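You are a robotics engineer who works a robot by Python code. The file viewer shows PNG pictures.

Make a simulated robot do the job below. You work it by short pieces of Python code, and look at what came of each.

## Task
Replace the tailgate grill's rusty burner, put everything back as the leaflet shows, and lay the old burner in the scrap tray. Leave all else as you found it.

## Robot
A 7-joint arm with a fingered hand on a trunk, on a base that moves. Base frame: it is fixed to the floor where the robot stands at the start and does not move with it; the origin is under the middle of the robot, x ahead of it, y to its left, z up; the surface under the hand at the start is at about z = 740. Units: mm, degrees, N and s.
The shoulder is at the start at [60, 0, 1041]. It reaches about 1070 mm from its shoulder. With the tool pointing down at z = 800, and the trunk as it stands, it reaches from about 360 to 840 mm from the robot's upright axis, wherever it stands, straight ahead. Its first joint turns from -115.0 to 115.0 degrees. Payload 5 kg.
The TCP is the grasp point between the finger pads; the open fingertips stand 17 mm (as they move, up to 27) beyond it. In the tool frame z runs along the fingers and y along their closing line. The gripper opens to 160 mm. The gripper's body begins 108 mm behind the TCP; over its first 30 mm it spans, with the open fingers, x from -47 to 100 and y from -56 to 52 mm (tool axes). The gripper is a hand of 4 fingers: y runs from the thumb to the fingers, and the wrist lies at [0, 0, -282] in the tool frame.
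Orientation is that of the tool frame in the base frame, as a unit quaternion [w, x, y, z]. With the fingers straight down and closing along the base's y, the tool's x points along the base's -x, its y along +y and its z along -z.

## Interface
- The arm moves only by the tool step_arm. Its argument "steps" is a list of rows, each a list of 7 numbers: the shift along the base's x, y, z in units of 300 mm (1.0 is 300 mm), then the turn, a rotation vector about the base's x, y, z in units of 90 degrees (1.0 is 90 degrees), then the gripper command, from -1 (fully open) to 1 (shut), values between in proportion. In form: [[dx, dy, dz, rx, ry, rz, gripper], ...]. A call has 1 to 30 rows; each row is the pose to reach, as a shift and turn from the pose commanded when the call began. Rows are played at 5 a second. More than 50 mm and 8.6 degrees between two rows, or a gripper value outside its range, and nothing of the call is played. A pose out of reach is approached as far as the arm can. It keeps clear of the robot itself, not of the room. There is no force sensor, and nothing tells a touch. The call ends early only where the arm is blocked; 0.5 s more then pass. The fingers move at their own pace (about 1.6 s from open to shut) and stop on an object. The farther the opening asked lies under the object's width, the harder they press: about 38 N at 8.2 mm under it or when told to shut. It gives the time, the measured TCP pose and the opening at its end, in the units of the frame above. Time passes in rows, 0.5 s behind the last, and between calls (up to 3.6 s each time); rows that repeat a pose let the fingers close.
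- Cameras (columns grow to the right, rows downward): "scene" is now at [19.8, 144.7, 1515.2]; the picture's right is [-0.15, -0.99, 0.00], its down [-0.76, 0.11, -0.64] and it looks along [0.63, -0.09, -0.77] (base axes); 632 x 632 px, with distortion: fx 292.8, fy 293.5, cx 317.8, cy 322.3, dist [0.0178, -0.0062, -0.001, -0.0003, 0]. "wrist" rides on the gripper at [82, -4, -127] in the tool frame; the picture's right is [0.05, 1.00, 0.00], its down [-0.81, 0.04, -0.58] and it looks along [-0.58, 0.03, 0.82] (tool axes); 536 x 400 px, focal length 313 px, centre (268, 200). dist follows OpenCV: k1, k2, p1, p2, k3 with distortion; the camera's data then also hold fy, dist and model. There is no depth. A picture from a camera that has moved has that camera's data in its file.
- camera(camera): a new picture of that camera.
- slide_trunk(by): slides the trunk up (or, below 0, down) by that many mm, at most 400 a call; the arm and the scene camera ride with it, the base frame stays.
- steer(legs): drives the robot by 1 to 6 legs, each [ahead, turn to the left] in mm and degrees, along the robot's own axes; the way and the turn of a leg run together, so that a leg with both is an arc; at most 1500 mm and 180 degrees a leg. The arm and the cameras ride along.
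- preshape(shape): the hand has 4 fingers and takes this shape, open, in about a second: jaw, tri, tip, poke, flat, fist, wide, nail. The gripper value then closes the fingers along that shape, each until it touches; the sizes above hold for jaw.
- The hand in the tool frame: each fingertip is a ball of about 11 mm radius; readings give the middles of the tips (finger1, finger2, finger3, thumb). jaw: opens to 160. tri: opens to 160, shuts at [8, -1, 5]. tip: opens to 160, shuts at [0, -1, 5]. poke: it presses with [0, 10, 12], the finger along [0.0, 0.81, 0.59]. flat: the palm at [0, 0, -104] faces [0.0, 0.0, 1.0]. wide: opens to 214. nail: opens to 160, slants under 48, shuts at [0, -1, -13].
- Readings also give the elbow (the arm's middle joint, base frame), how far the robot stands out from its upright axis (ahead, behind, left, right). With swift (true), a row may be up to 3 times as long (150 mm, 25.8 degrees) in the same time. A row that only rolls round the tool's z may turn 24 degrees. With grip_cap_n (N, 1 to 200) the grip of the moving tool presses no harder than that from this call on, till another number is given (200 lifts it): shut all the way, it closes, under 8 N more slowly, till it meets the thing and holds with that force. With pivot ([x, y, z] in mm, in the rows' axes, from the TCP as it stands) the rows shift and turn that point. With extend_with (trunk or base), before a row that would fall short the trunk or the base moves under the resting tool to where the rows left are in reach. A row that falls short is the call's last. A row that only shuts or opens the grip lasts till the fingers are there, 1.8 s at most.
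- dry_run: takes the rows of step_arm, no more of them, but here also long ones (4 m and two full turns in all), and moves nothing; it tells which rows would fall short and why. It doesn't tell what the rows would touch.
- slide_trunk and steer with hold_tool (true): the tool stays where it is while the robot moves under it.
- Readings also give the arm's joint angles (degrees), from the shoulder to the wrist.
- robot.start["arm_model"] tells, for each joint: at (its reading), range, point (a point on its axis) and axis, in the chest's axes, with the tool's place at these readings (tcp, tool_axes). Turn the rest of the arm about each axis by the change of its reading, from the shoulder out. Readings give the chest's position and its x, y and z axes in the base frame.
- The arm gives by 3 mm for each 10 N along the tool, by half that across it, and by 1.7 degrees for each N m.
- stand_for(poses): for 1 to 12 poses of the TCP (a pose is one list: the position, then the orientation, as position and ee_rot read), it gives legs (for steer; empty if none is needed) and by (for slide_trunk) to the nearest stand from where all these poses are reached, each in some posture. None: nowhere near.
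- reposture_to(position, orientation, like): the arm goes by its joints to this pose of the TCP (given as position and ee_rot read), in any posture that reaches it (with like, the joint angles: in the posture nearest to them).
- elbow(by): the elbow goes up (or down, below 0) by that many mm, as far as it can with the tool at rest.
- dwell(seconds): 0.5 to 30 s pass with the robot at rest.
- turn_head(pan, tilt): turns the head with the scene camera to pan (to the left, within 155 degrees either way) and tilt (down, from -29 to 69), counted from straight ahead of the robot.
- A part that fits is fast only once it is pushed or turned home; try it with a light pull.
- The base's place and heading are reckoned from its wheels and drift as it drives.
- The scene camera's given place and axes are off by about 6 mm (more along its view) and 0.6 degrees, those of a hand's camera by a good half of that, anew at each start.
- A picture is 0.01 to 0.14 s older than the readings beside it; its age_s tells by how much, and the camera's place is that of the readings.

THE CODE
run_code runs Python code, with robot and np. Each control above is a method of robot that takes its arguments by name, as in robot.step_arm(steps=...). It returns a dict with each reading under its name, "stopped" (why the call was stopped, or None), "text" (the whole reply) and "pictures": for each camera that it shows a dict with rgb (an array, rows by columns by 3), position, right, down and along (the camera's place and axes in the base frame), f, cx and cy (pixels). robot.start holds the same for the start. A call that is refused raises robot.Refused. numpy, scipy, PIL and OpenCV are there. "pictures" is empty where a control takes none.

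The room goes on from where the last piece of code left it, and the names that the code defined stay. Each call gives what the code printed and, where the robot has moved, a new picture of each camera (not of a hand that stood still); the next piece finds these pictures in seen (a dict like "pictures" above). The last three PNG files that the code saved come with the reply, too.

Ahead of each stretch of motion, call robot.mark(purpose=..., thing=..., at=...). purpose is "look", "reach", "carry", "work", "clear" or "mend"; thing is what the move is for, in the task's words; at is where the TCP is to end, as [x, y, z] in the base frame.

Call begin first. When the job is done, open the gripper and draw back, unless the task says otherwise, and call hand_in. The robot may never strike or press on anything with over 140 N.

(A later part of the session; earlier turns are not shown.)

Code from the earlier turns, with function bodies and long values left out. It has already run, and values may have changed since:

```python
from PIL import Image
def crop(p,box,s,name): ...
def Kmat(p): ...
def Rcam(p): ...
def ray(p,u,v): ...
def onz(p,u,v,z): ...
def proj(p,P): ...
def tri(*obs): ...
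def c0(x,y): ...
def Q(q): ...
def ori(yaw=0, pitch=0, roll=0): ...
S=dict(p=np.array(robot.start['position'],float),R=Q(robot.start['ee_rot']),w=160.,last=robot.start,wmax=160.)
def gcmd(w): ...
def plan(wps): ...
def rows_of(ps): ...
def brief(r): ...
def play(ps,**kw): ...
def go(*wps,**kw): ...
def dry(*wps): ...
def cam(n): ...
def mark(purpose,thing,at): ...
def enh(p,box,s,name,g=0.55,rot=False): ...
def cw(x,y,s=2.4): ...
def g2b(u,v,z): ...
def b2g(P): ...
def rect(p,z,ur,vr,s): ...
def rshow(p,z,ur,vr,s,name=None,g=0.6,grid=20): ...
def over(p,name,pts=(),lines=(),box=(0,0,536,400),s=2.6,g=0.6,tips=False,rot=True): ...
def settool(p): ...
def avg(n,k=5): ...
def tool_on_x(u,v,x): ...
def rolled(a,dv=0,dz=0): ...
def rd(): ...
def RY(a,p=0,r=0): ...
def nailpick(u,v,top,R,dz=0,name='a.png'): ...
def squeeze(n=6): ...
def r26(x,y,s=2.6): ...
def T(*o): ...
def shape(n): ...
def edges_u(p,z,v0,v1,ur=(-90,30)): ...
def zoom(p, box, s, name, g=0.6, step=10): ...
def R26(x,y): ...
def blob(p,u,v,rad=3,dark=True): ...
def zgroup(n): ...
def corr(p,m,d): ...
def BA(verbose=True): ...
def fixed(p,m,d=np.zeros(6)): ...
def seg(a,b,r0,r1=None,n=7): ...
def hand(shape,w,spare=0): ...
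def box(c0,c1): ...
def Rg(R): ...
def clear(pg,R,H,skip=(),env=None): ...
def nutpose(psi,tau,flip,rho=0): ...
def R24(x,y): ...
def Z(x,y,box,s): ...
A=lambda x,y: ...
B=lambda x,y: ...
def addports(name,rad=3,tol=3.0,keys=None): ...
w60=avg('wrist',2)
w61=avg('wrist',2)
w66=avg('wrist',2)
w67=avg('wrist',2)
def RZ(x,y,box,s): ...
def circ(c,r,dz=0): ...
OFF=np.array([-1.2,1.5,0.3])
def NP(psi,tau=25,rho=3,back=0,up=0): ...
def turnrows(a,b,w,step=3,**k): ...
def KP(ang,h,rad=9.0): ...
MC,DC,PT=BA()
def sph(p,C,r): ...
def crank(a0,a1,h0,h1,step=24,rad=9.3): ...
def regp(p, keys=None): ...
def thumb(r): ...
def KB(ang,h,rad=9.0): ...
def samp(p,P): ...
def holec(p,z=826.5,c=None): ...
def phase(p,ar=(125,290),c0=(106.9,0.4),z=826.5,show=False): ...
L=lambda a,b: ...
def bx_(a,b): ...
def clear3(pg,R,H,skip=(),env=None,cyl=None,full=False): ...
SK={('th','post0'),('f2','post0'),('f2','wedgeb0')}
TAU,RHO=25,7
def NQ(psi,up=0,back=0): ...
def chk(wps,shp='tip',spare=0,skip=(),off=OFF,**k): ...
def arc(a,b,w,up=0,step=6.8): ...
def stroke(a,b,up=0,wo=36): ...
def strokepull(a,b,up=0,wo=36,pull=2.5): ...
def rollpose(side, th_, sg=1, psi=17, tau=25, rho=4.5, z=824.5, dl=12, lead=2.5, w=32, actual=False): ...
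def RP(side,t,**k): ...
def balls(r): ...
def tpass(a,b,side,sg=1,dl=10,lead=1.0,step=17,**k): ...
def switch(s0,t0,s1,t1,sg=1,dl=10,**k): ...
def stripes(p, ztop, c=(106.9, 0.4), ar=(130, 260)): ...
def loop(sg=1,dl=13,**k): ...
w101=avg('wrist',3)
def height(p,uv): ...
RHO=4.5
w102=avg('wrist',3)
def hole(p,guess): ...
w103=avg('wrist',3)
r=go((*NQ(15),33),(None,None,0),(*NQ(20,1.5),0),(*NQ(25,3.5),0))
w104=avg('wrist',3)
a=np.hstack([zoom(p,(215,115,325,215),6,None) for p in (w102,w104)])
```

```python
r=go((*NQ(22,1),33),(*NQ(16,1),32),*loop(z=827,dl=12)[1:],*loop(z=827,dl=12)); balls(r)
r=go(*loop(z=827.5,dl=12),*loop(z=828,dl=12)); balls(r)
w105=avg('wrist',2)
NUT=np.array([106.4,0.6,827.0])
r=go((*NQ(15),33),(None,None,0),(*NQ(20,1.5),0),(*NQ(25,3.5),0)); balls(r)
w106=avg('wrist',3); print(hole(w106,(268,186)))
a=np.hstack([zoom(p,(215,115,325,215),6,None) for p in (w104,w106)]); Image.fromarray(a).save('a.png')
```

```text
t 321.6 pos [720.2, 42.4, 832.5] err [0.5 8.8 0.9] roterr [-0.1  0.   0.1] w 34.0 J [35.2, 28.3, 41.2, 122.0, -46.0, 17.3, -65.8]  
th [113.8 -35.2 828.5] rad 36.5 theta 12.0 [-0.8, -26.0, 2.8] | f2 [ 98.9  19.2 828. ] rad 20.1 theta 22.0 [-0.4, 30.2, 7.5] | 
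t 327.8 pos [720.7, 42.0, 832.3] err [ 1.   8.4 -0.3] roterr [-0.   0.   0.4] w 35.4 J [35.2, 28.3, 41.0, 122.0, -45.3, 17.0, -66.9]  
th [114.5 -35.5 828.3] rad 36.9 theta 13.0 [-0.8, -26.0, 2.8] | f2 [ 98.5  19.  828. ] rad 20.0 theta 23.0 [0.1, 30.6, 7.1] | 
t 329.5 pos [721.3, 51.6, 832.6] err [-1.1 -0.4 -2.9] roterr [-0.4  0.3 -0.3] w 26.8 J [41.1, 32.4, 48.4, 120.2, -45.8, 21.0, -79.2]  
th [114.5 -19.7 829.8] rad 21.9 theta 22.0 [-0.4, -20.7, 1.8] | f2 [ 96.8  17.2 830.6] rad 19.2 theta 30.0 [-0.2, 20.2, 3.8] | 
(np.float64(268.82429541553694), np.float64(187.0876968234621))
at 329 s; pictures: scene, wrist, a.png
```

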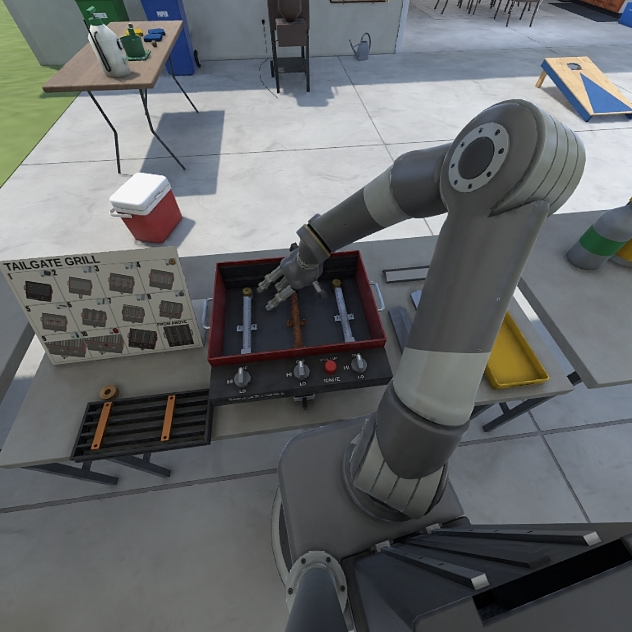

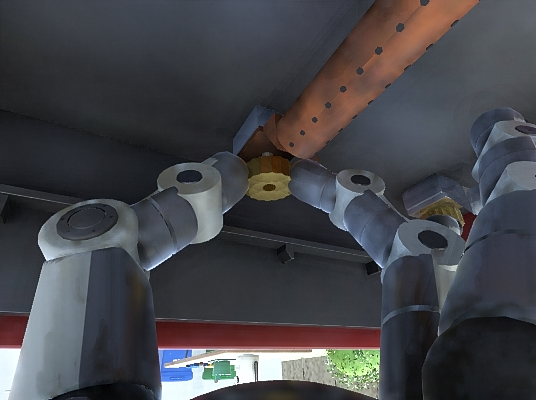

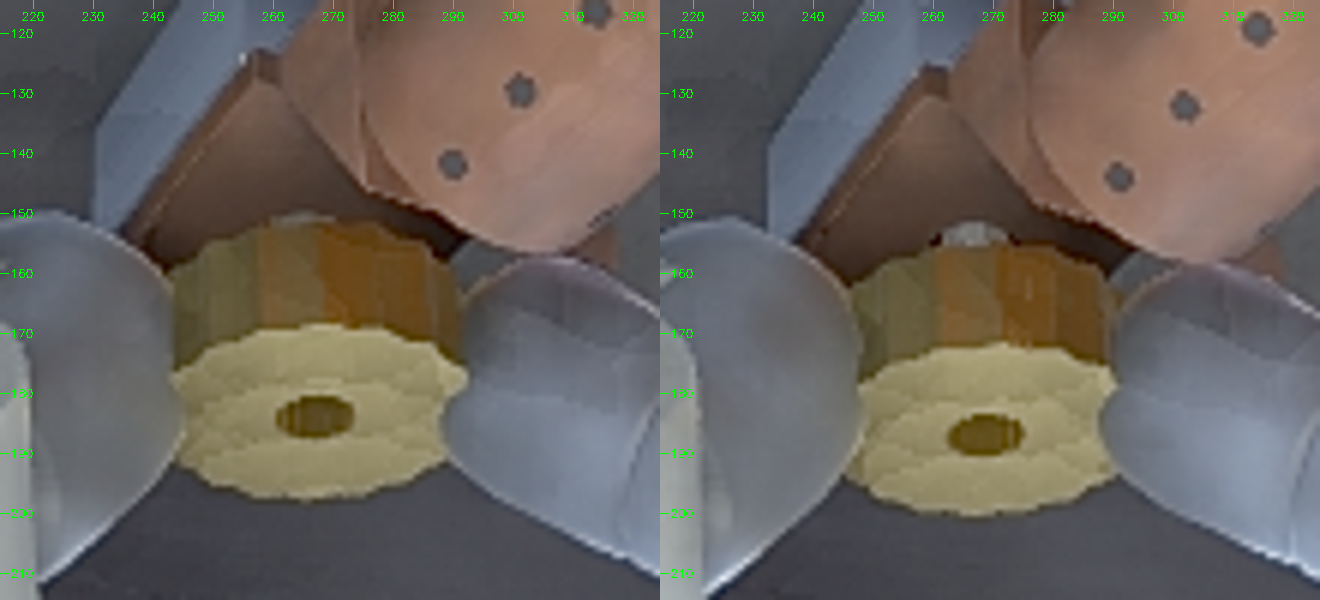

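```python
print(hole(w105,(289,188)))
a=np.hstack([zoom(p,(240,115,330,205),7,None) for p in (w103,w105)]); Image.fromarray(a).save('a.png')
a=np.hstack([zoom(p,(240,140,300,205),10,None) for p in (w104,w106)]); Image.fromarray(a).save('b.png')
```

```text
(np.float64(288.1654659539856), np.float64(189.0453172205438))
at 329 s; pictures: a.png, b.png
```

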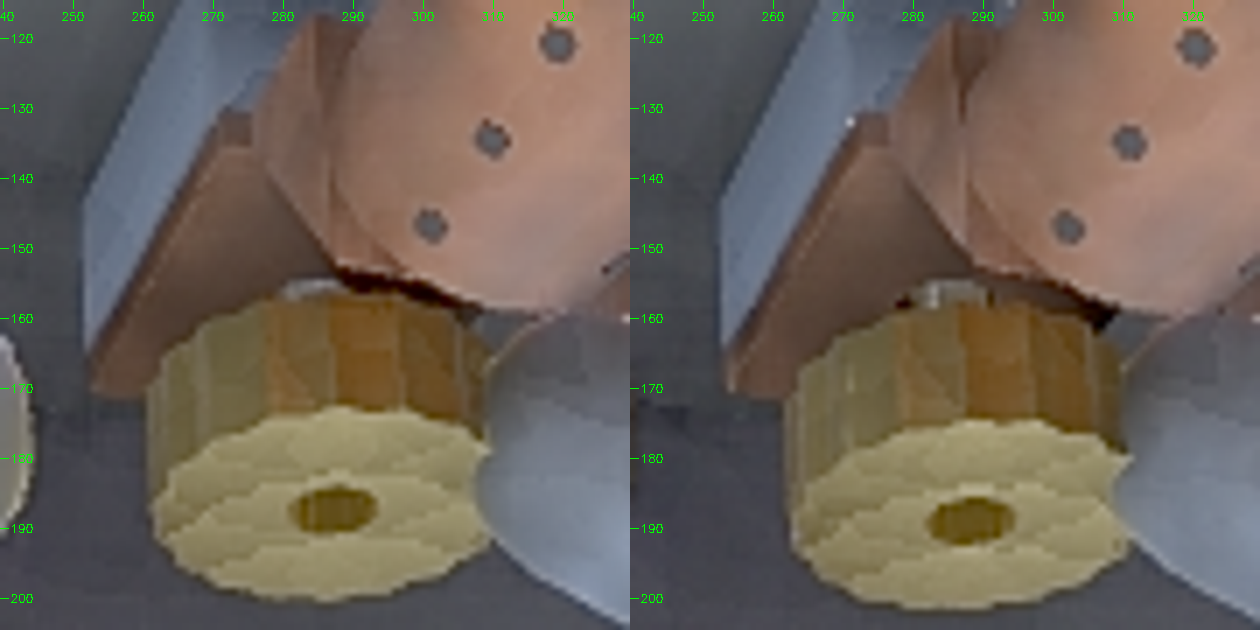

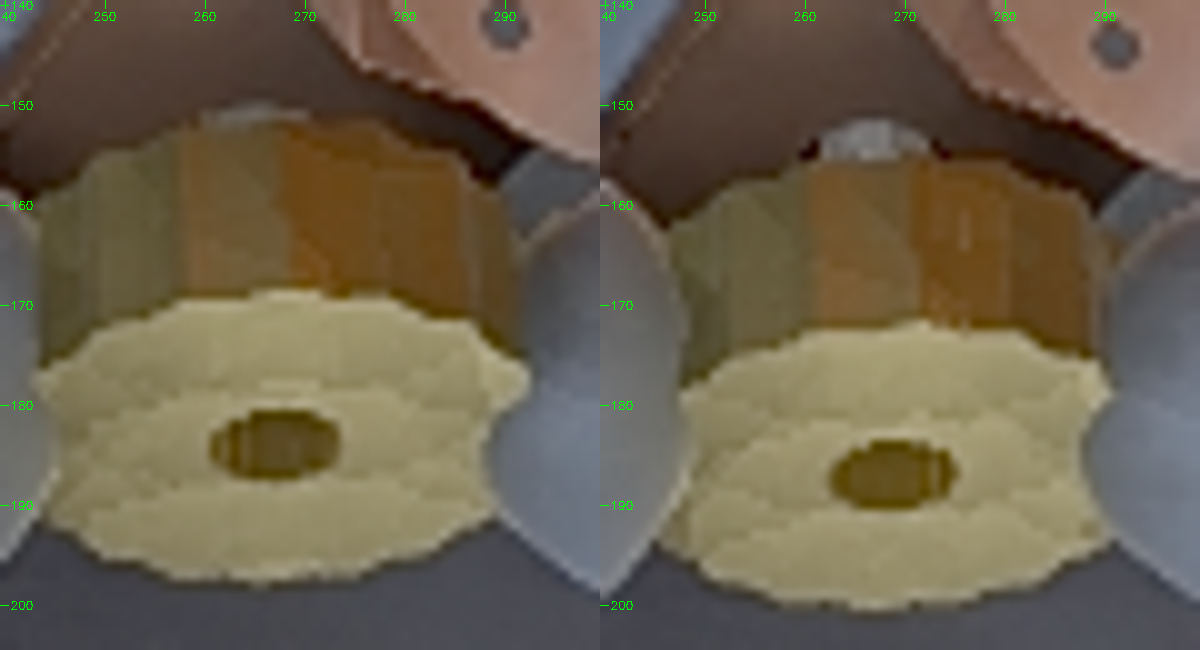

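```python
r=go((*NQ(29,4.5),0),(*NQ(33,6),0)); balls(r)
w107=avg('wrist',3); print(hole(w107,(268,186)))
a=np.hstack([zoom(p,(215,110,325,210),6,None) for p in (w106,w107)]); Image.fromarray(a).save('a.png')
```

```text
t 330.2 pos [720.8, 50.6, 831.8] err [-1.7 -1.1 -6.2] roterr [-0.1  0.3 -0.4] w 25.7 J [48.2, 37.5, 55.8, 118.7, -48.4, 25.6, -89.7]  
th [116.5 -19.2 828.9] rad 22.2 theta 27.0 [-0.4, -20.7, 1.8] | f2 [ 93.9  14.9 829.9] rad 19.0 theta 41.0 [-0.2, 20.2, 3.8] | 
(np.float64(268.84715773622787), np.float64(186.2468314719538))
at 330 s; pictures: scene, wrist, a.png
```

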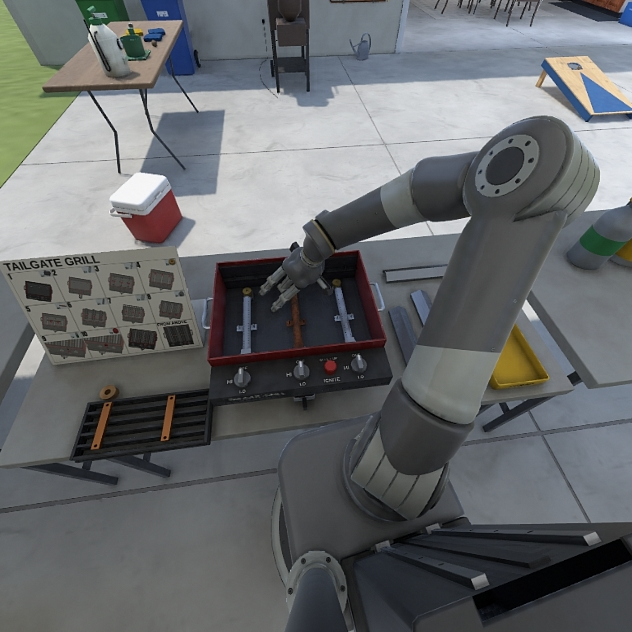

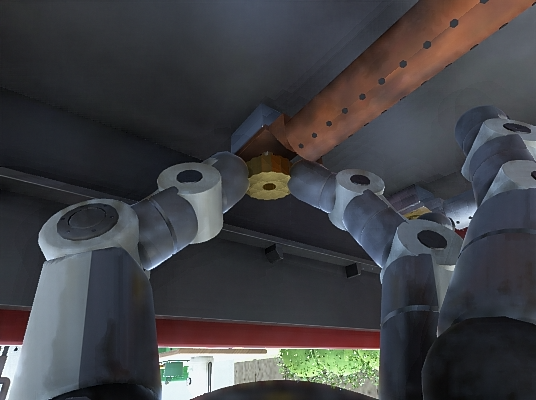

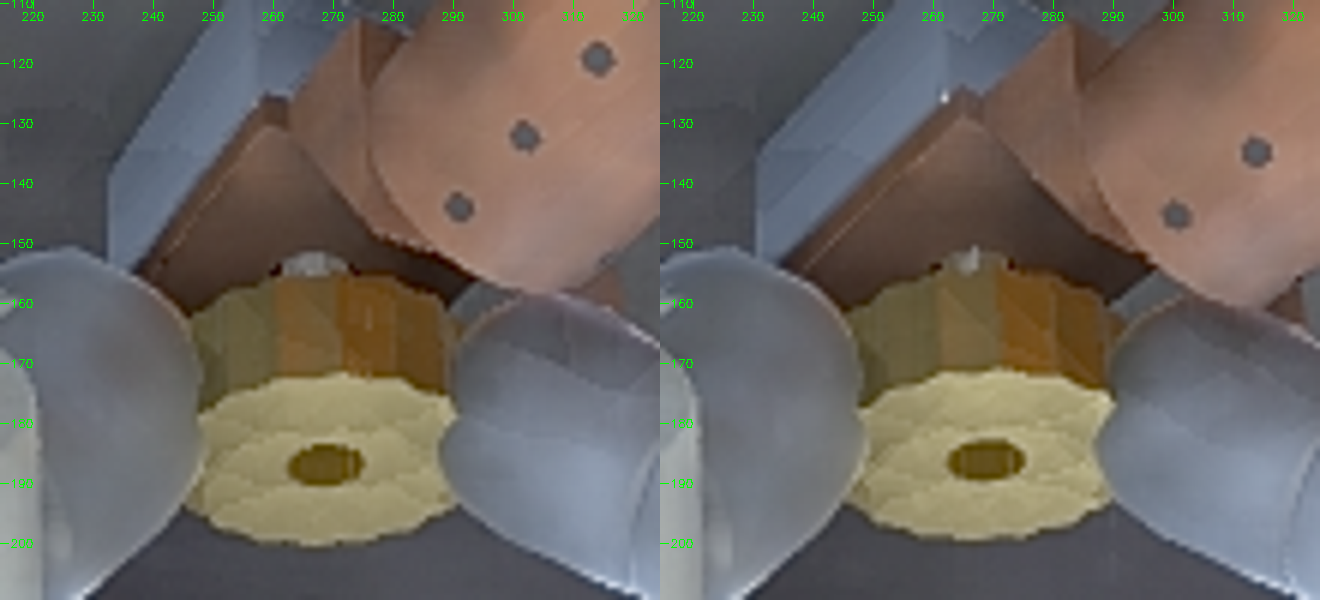

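```python
def actpose(side,t,psi=15,z=829):
    R=nutpose(psi,25,0,4.5)[1]; t=np.radians(t); out=side*np.array([-np.sin(t),np.cos(t),0])
    ball=np.array([106.9,0.4,z])+out*20.5; tip=np.array([0,31,6.5]) if side>0 else np.array([0,-32,4])
    return ball-Rg(R).apply(tip),R
SK2=SK|{('th','wedgeb0')}
for psi in (8,12,15):
  for side in (-1,1):
    print(psi,side,[(t,clear3(*actpose(side,t,psi),hand('tip',38 if side<0 else 30,0),SK2)) for t in (-45,-35,35,45)])
```

```text
8 -1 [(-45, (-3.8, 'th', 'wedge0')), (-35, (-0.3, 'th', 'wedge0')), (35, (1.6, 'f1', 'tube140')), (45, (0.9, 'f1', 'tube140'))]
8 1 [(-45, (0.9, 'th', 'tl_b')), (-35, (3.5, 'th', 'tl_b')), (35, (0.1, 'f2', 'wedge0')), (45, (-3.1, 'f2', 'wedge0'))]
12 -1 [(-45, (-3.8, 'th', 'wedge0')), (-35, (-0.3, 'th', 'wedge0')), (35, (2.5, 'f1', 'tube140')), (45, (2.0, 'f1', 'tube140'))]
12 1 [(-45, (-3.0, 'th', 'tl_b')), (-35, (-0.4, 'th', 'tl_b')), (35, (0.2, 'f2', 'wedge0')), (45, (-2.9, 'f2', 'wedge0'))]
15 -1 [(-45, (-3.8, 'th', 'wedge0')), (-35, (-0.3, 'th', 'wedge0')), (35, (3.9, 'f1', 'tube140')), (45, (3.0, 'f1', 'tube140'))]
15 1 [(-45, (-6.0, 'th', 'tl_b')), (-35, (-3.4, 'th', 'tl_b')), (35, (0.4, 'f2', 'wedge0')), (45, (-2.8, 'f2', 'wedge0'))]
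at 330 s; pictures: none, as the robot has not moved
```

```python
NUT=np.array([106.4,0.6,827.0])
def half(side,sg,z,dl=13.5,psi=10):
    k=dict(psi=psi,z=z)
    if sg>0: a,b,prev=((-31,50,30) if side<0 else (-32,42,38))
    else: a,b,prev=((38,-40,-30) if side<0 else (31,-42,-29))
    return switch(-side,prev,side,a,sg=sg,dl=dl,**k)+tpass(a,b,side,sg=sg,dl=dl,lead=2,step=19,**k)
def loop2(z,sg=1,**k): return half(-1,sg,z,**k)+half(1,sg,z,**k)
r=go((*NQ(33,2),34),(*NQ(25,1.5),33),(*NQ(17,1.5),32),*half(-1,1,828.5)[1:]); balls(r)
r=go(*half(1,1,828.5)); balls(r)
w108=avg('wrist',2)
r=go(*loop2(829),*loop2(829.5)[:14]); 
r=go(*loop2(829.5)[14:]) if len(loop2(829.5))>14 else r; balls(r)
w109=avg('wrist',3); print(len(loop2(829)),hole(w108,(288,189)),hole(w109,(288,189)))
a=np.hstack([zoom(p,(240,115,330,205),7,None) for p in (w108,w109)]); Image.fromarray(a).save('a.png')
```

```text
t 332.7 pos [732.5, 66.4, 834.7] err [ 3.  -7.2  0.7] roterr [-0.5 -0.2 -0.1] w 32.6 J [23.1, 26.9, 33.1, 120.0, -49.6, 17.9, -52.8]  
th [121.7 -14.8 829.4] rad 21.6 theta 45.0 [-0.4, -30.4, 3.9] | f2 [110.3  35.9 831.6] rad 35.5 theta -6.0 [0.7, 21.5, 4.6] | 
t 334.7 pos [713.3, 41.5, 834.0] err [-4.4  9.7  0.9] roterr [0.2 0.2 0.7] w 35.1 J [31.4, 26.2, 37.6, 123.2, -46.8, 16.2, -58.6]  
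th [103.3 -35.5 830.1] rad 36.2 theta -5.0 [0.4, -23.5, 2.2] | f2 [ 93.9  14.2 832. ] rad 18.4 theta 43.0 [-0.3, 27.0, 4.6] | 
t 341.2 pos [721.1, 41.5, 834.0] err [ 1.2  7.9 -0.1] roterr [ 0.2 -0.1  0.3] w 33.6 J [29.9, 26.1, 36.1, 122.5, -46.0, 16.1, -58.7]  
t 341.9 pos [716.7, 41.1, 835.6] err [-1.   9.3  1.5] roterr [ 0.1 -0.1  0.5] w 32.6 J [30.6, 25.9, 36.8, 122.9, -45.7, 16.0, -59.3]  
th [106.7 -35.4 831.7] rad 36.0 theta 0.0 [0.4, -23.5, 2.2] | f2 [ 97.5  14.6 832.6] rad 16.6 theta 32.0 [0.0, 27.3, 5.5] | 
15 (np.float64(284.20171081677705), np.float64(192.51352097130243)) (np.float64(283.4180137710881), np.float64(187.12373563965033))
at 342 s; pictures: scene, wrist, a.png
```

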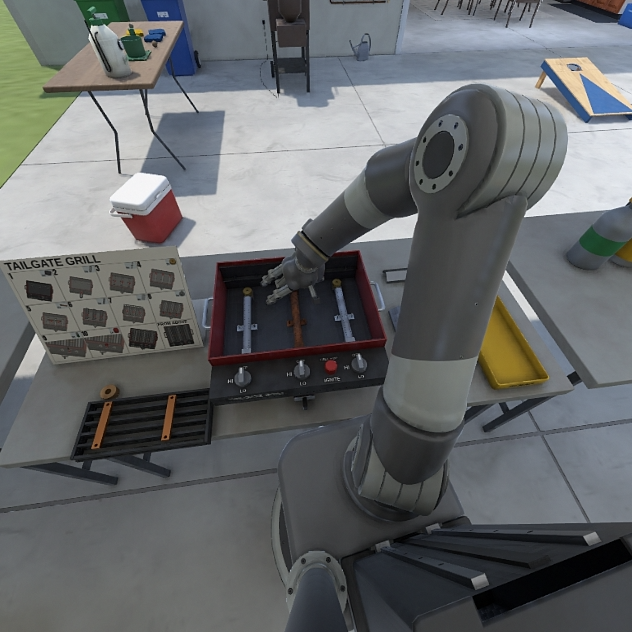

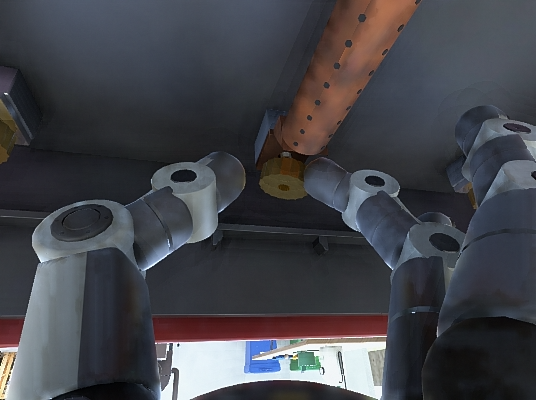

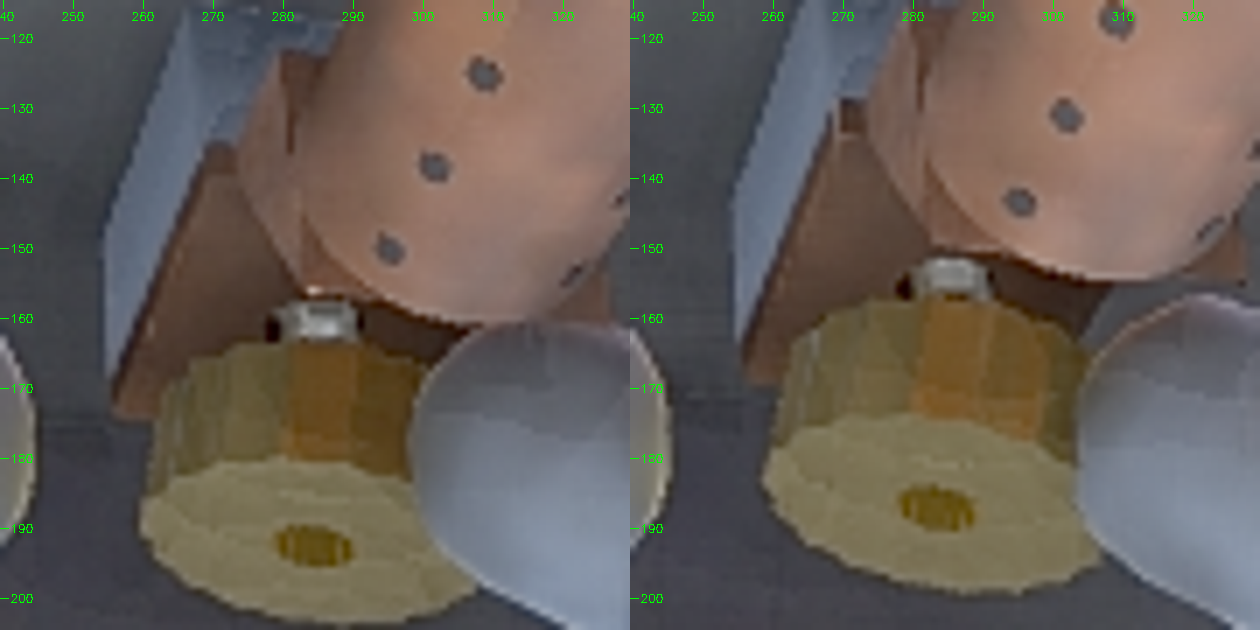

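```python
NUT=np.array([106.6,0.6,827.0])
r=go((*RP(1,34,psi=10,z=829,dl=6,lead=0),34),(*RP(1,28,psi=10,z=828.5,dl=0,lead=0),36),(*NQ(10),36)); balls(r)
w110=avg('wrist',3); print(hole(w110,(268,186)))
zoom(w110,(215,110,325,210),9,'a.png');
```

```text
t 343.0 pos [716.7, 57.5, 832.6] err [-6.   4.9  0.6] roterr [-0.2  0.4 -0.1] w 32.0 J [25.6, 26.0, 33.8, 122.3, -47.0, 16.5, -55.6]  
th [105.9 -21.8 828.5] rad 22.4 theta -2.0 [-0.5, -26.3, 2.8] | f2 [ 96.7  16.8 832.2] rad 19.0 theta 31.0 [0.1, 13.5, 1.4] | 
(np.float64(266.2057835109037), np.float64(184.04377623198616))
at 344 s; pictures: scene, wrist, a.png
```

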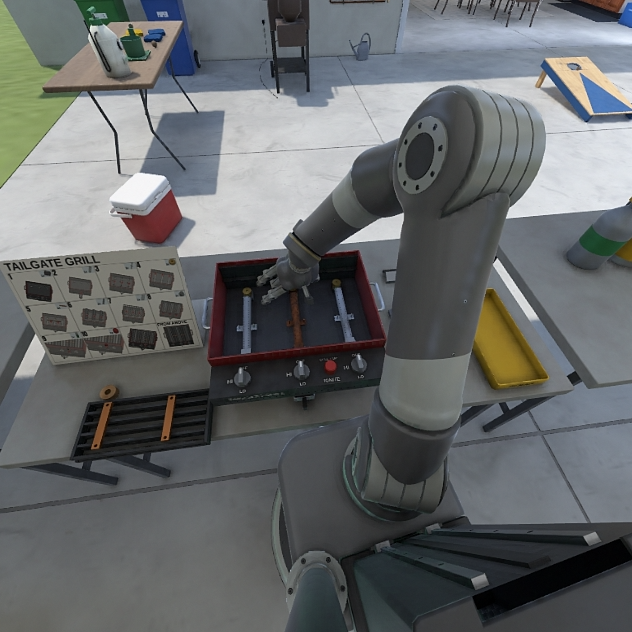

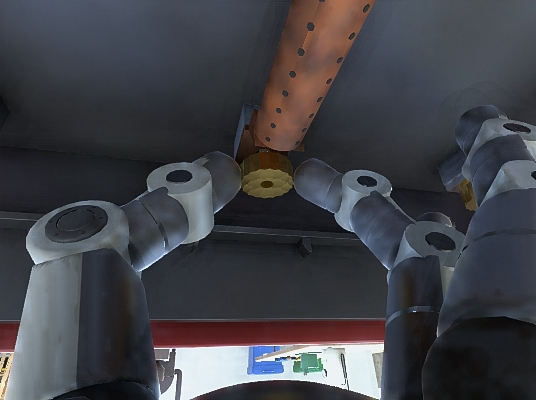

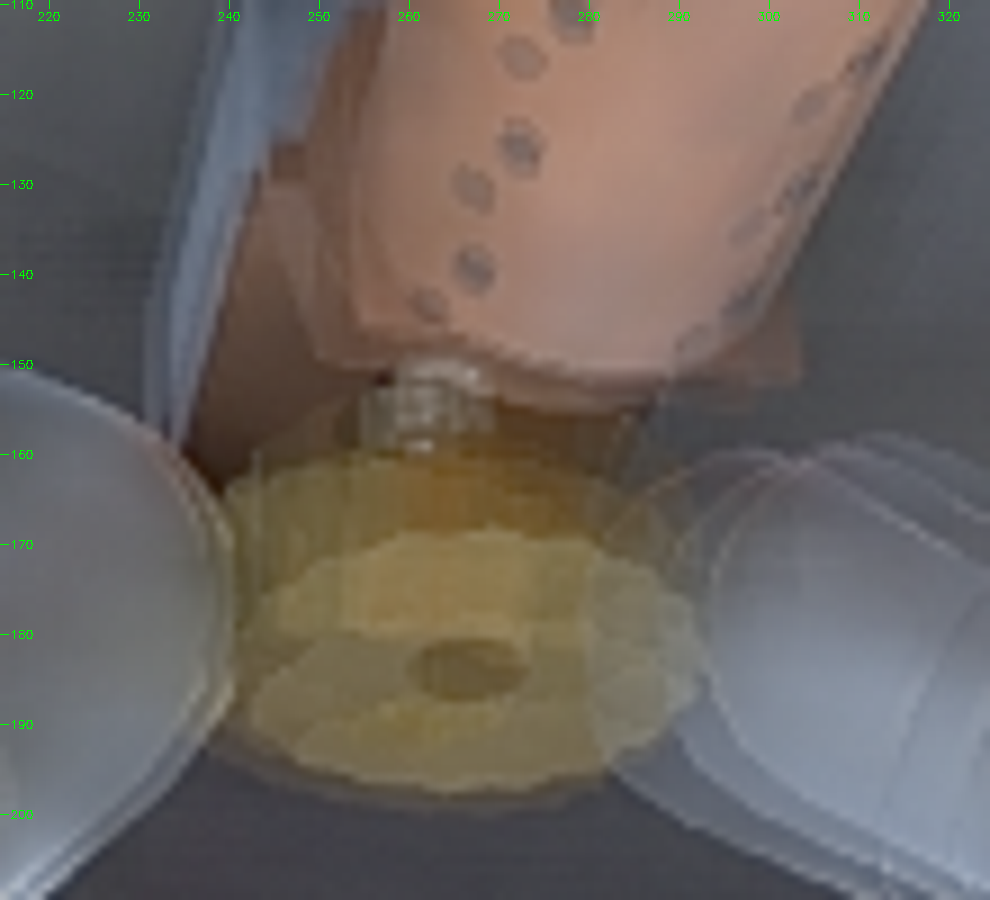

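```python
r=robot.camera(camera='wrist'); print(r['text'][:700])
w111=avg('wrist',3); print(hole(w111,(268,186)), b2g(w111['tcp']), b2g(S['p']))
zoom(w111,(215,110,325,210),9,'a.png');
```

```text
taken
(np.float64(266.4519281468266), np.float64(183.93704541022325)) [106.2   1.  832.2] [105.6  -0.7 832. ]
at 344 s; pictures: a.png
```

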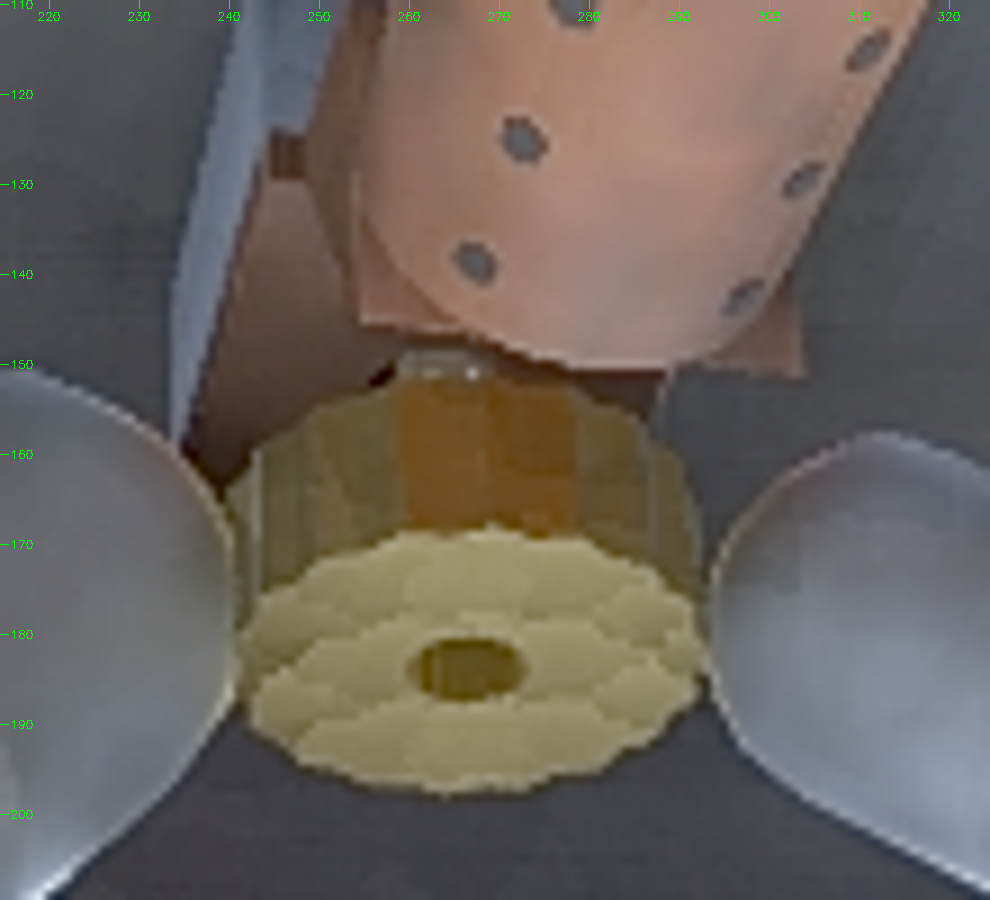

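```python
NUT=np.array([106.3,0.6,826.5])
mark('work','thumb nut of the rusty burner',NQ(30,4)[0])
r=go((*NQ(8),34),(None,None,0),(*NQ(14,0.5),0),(*NQ(20,1.5),0),(*NQ(26,3),0),(*NQ(30,4.5),0),grip_cap_n=22); balls(r)
w112=avg('wrist',3); print(hole(w112,(268,186)))
a=np.hstack([zoom(p,(215,105,325,205),6,None) for p in (w107,w112)]); Image.fromarray(a).save('a.png')
```

```text
t 346.3 pos [722.2, 52.8, 836.8] err [-0.2  1.   0.8] roterr [-0.2 -0.3 -0.2] w 19.6 J [45.9, 35.2, 53.3, 119.2, -46.2, 23.2, -86.8]  
th [118.  -18.1 831.9] rad 22.1 theta 32.0 [-0.1, -22.1, 3.9] | f2 [ 97.1  17.1 833.5] rad 18.9 theta 29.0 [-0.3, 18.9, 5.2] | 
(np.float64(266.701457955069), np.float64(185.97650921835904))
at 346 s; pictures: scene, wrist, a.png
```

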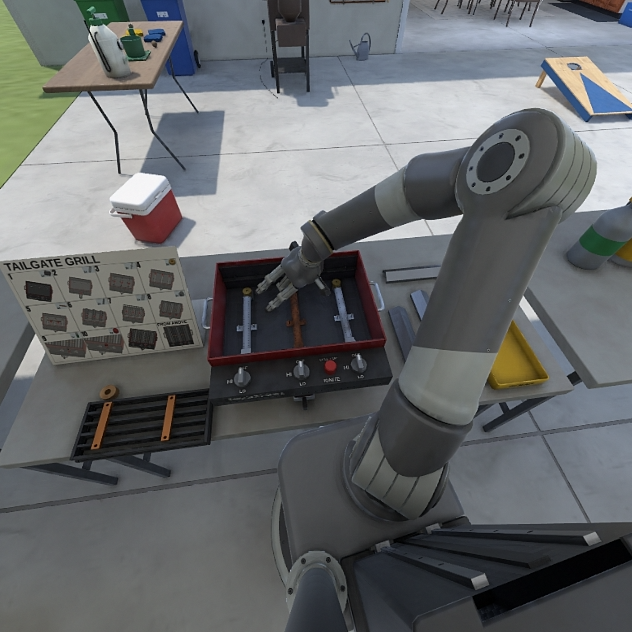

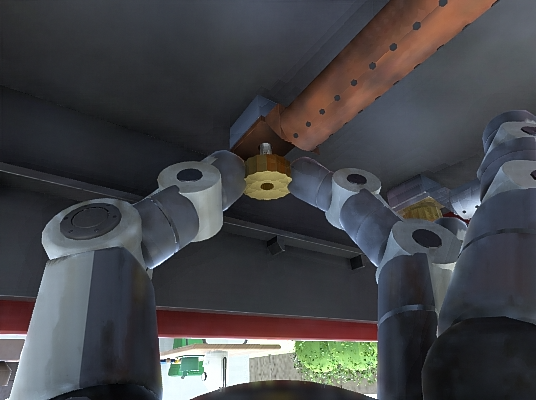

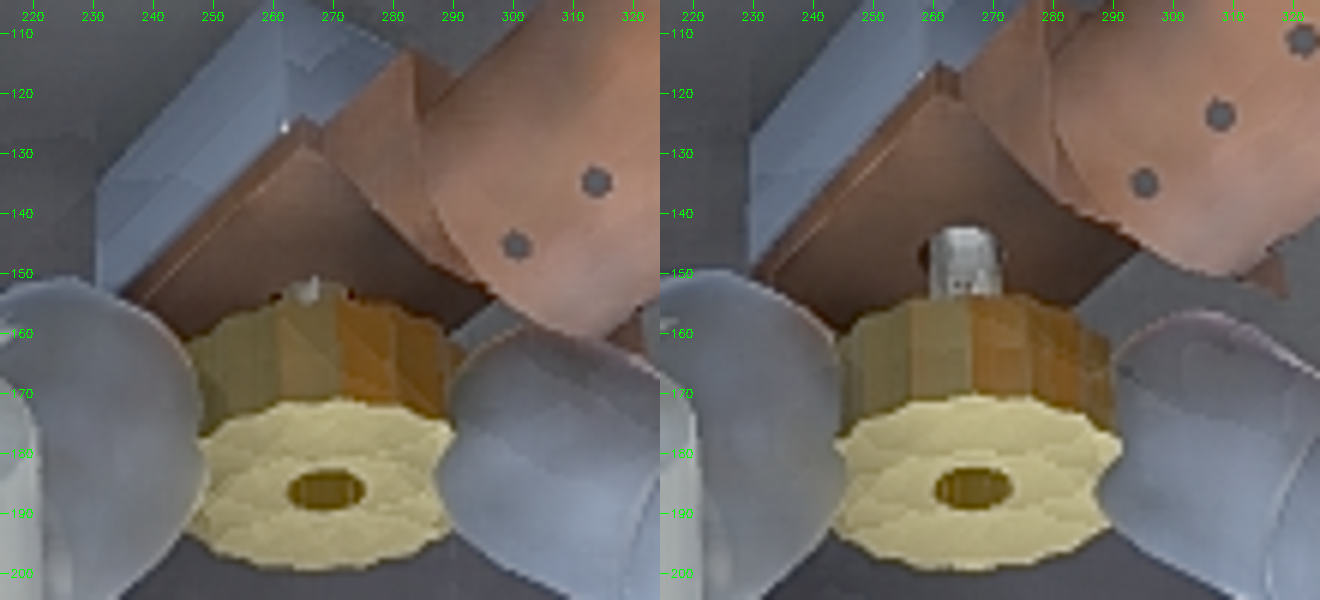

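```python
REF_nut=dict(cmd=(S['p'].copy(),S['R']),pic=w112)
RN=nutpose(0,TAU,0,RHO)[1]
def pinchpose(c,R): return np.array(c,float)-Rg(R).apply([0,-1,5])
PK=np.array([-238,497.5,778+9.5])
pp=pinchpose(PK,RN); print(pp)
dry((NQ(30,20)[0],NQ(30)[1]),(g2b(60,20,945),nutpose(22,TAU,0,RHO)[1]),(g2b(-130,220,945),nutpose(10,TAU,0,RHO)[1]),(g2b(-230,460,860),RN),(g2b(*pp),RN))
over(w60,'a.png',s=2.2); over(w66,'b.png',s=2.2)
print(b2g(w60['tcp']),b2g(w61['tcp']),b2g(w66['tcp']),b2g(w67['tcp']))
```

```text
[-240.1  498.1  792.1]
every row is in reach
fingertips at the last pose, as now bent (base frame): [[429.0, 702.0, 786.0], [450.0, 613.0, 788.0], [483.0, 691.0, 811.0], [445.0, 573.0, 787.0]]
[-239.   499.2  774.2] [-238.8  500.1  794.6] [-237.2  341.4  775. ] [-238.4  343.   796.3]
at 346 s; pictures: scene, wrist, a.png, b.png
```

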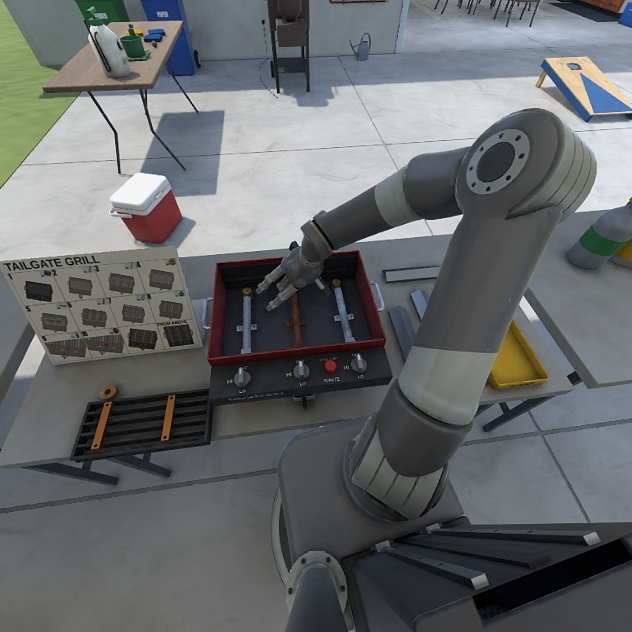

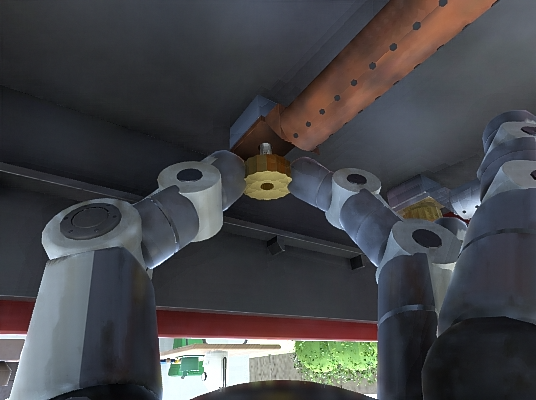

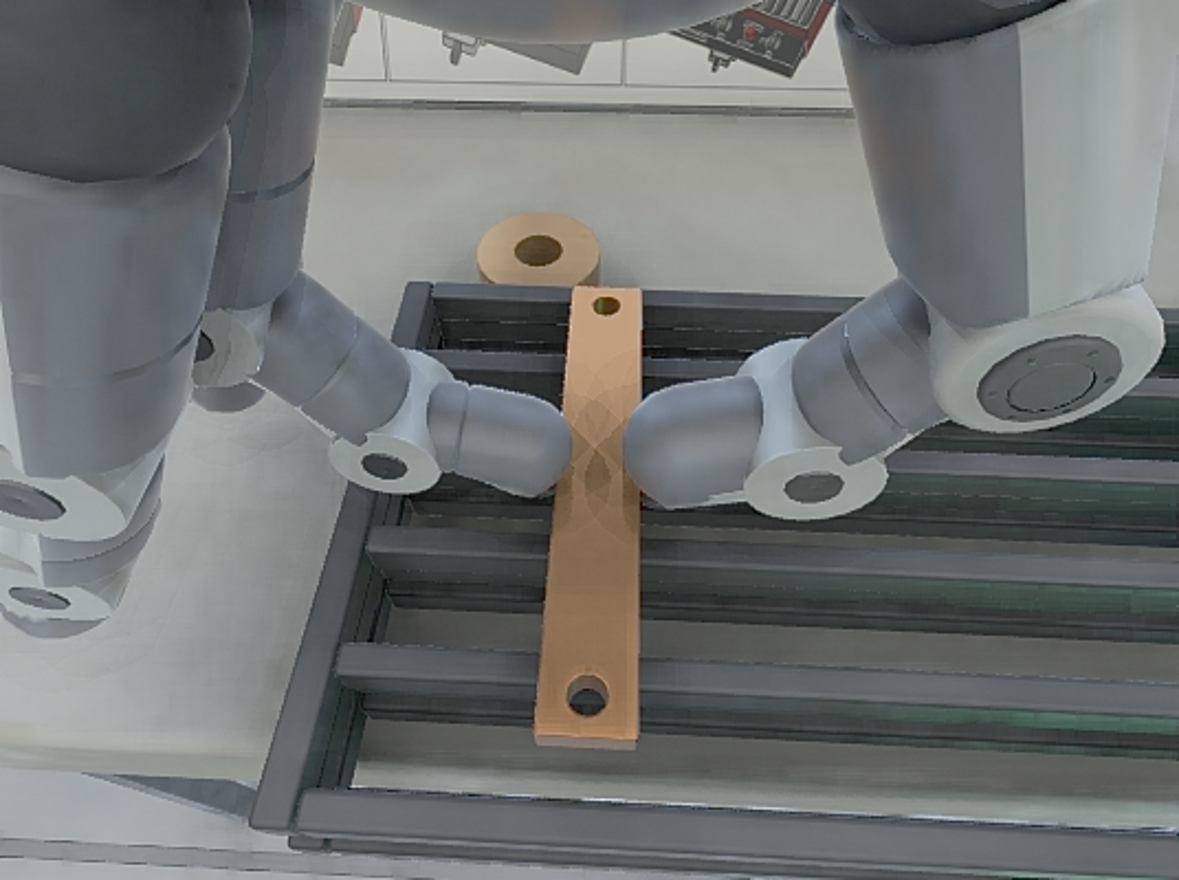

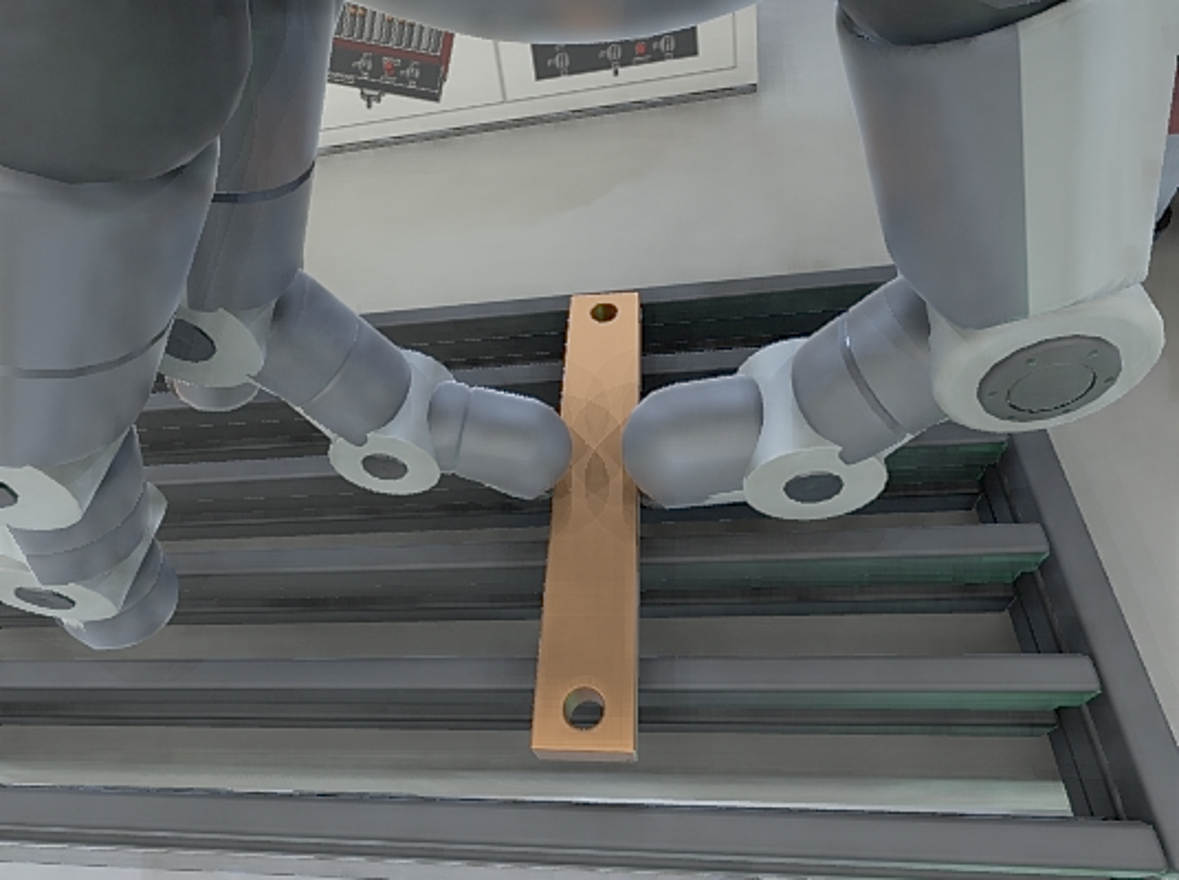

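```python
PK=np.array([-238,341.5,778+9.5]); pp=pinchpose(PK,RN)
mark('carry','thumb nut',g2b(*pp))
r=go((*NQ(30,9),0,5),(*NQ(30,22),0,13),(g2b(80,10,900),nutpose(27,TAU,0,RHO)[1],0,30),(g2b(20,60,945),nutpose(22,TAU,0,RHO)[1],0,40),(g2b(-120,215,945),nutpose(10,TAU,0,RHO)[1],0,45),(g2b(-205,305,895),nutpose(3,TAU,0,RHO)[1],0,45),(g2b(*(pp-OFF+[0,0,40])),RN,0,36),(g2b(*(pp-OFF+[0,0,16])),RN,0,14)); balls(r)
w113=avg('wrist',3); q113=fixed(w113,MC); print(b2g(w113['tcp']),hole(w113,(267,186)))
over(q113,'a.png',pts=[g2b(-238,341.5,778),g2b(-238-48.5,341.5,778),g2b(-238+48.5,341.5,778)],s=2.4)
```

```text
t 352.1 pos [424.9, 435.9, 806.0] err [-0.8  0.  -1.8] roterr [-0.1  0.3  0. ] w 19.6 J [-37.3, 32.4, 39.7, 120.7, -83.2, 55.0, 27.9]  
th [-237.2  318.8  801. ] rad 468.2 theta -133.0 [-0.1, -22.1, 3.9] | f2 [-237.9  359.8  802.7] rad 497.4 theta 44.0 [-0.3, 18.9, 5.2] | 
[-240.5  340.4  807.7] (np.float64(266.92984602211044), np.float64(185.89045704062752))
at 352 s; pictures: scene, wrist, a.png
```

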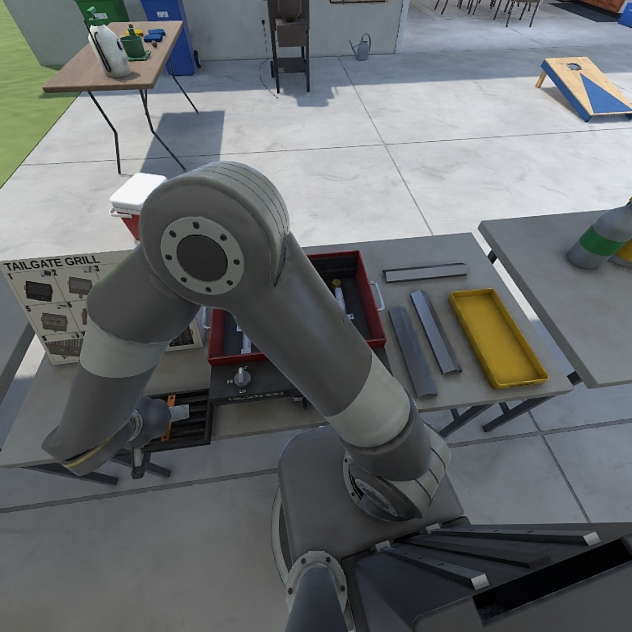

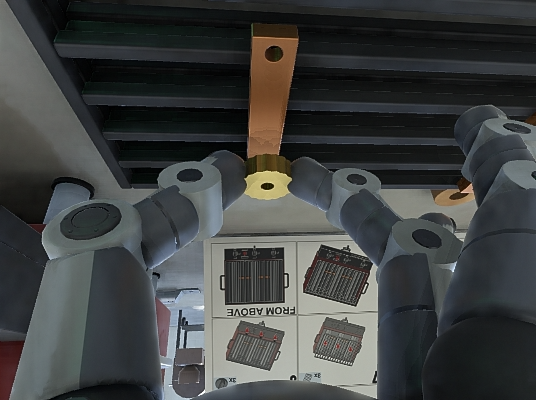

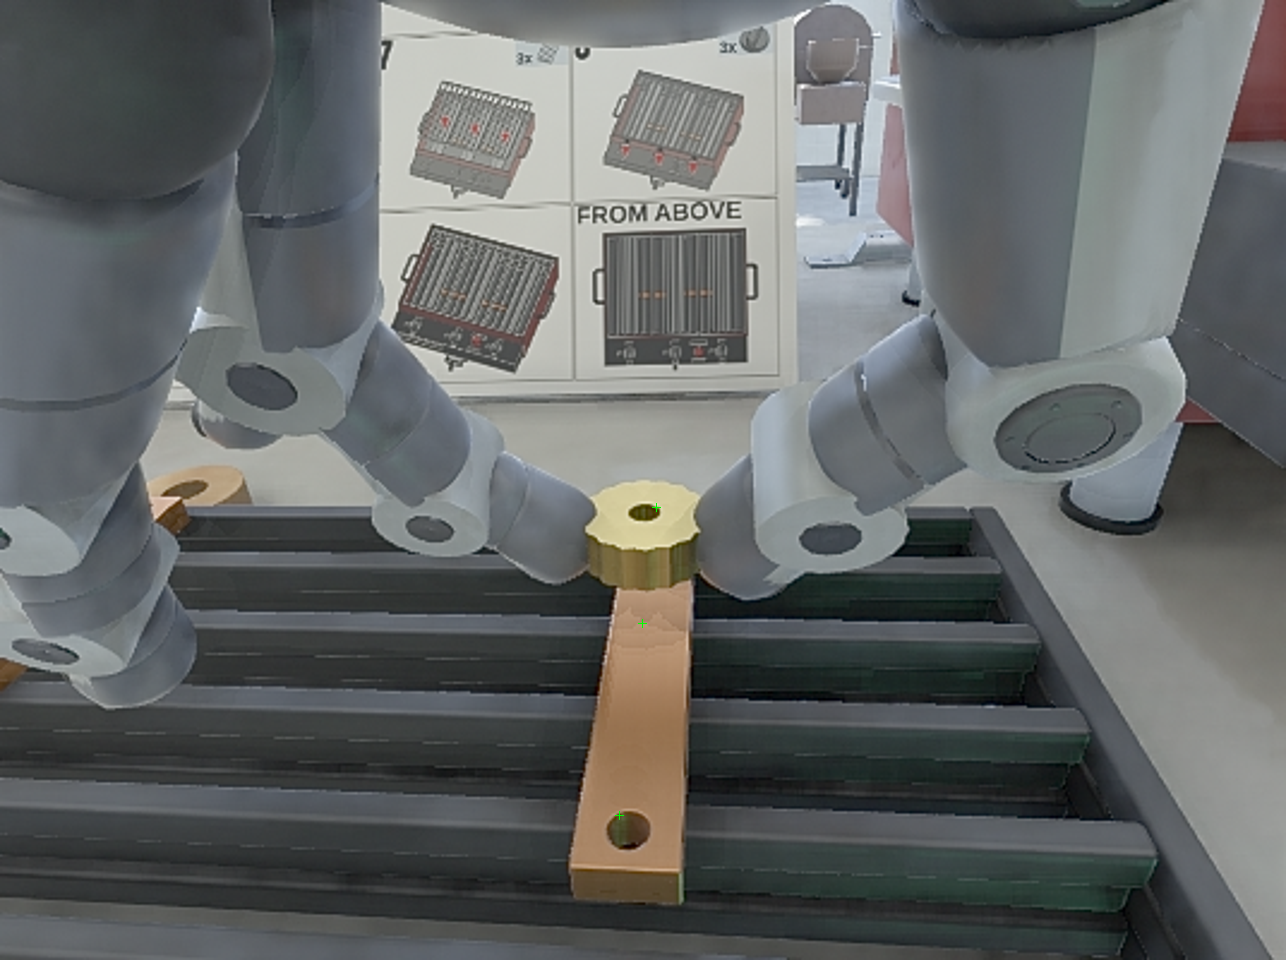

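```python
pc=S['p']+[0,0.3,0]
r=go((pc+[0,0,-9],RN,0,9),(pc+[0,0,-13.5],RN,0),(pc+[0,0,-16],RN,0)); balls(r); print(r['fingertips'])
w114=avg('wrist',3); print(b2g(w114['tcp']),hole(w114,(267,186)))
over(fixed(w114,MC),'a.png',box=(190,110,350,220),s=7)
```

```text
t 353.4 pos [425.9, 438.0, 792.5] err [0.2 1.8 0.7] roterr [-0.   0.4  0.2] w 20.0 J [-38.5, 34.3, 38.4, 120.5, -85.3, 54.3, 30.3]  
th [-236.5  321.   787.5] rad 469.2 theta -133.0 [-0.1, -22.1, 3.9] | f2 [-237.2  362.   789.2] rad 498.6 theta 44.0 [-0.3, 18.9, 5.2] | 
[[29.9, 95.4, 3.8], [-0.3, 18.9, 5.2], [-29.8, 94.7, 5.4], [-0.1, -22.1, 3.9]]
[-239.1  341.2  792.3] (np.float64(267.0118508538852), np.float64(186.06476803512842))
at 353 s; pictures: scene, wrist, a.png
```

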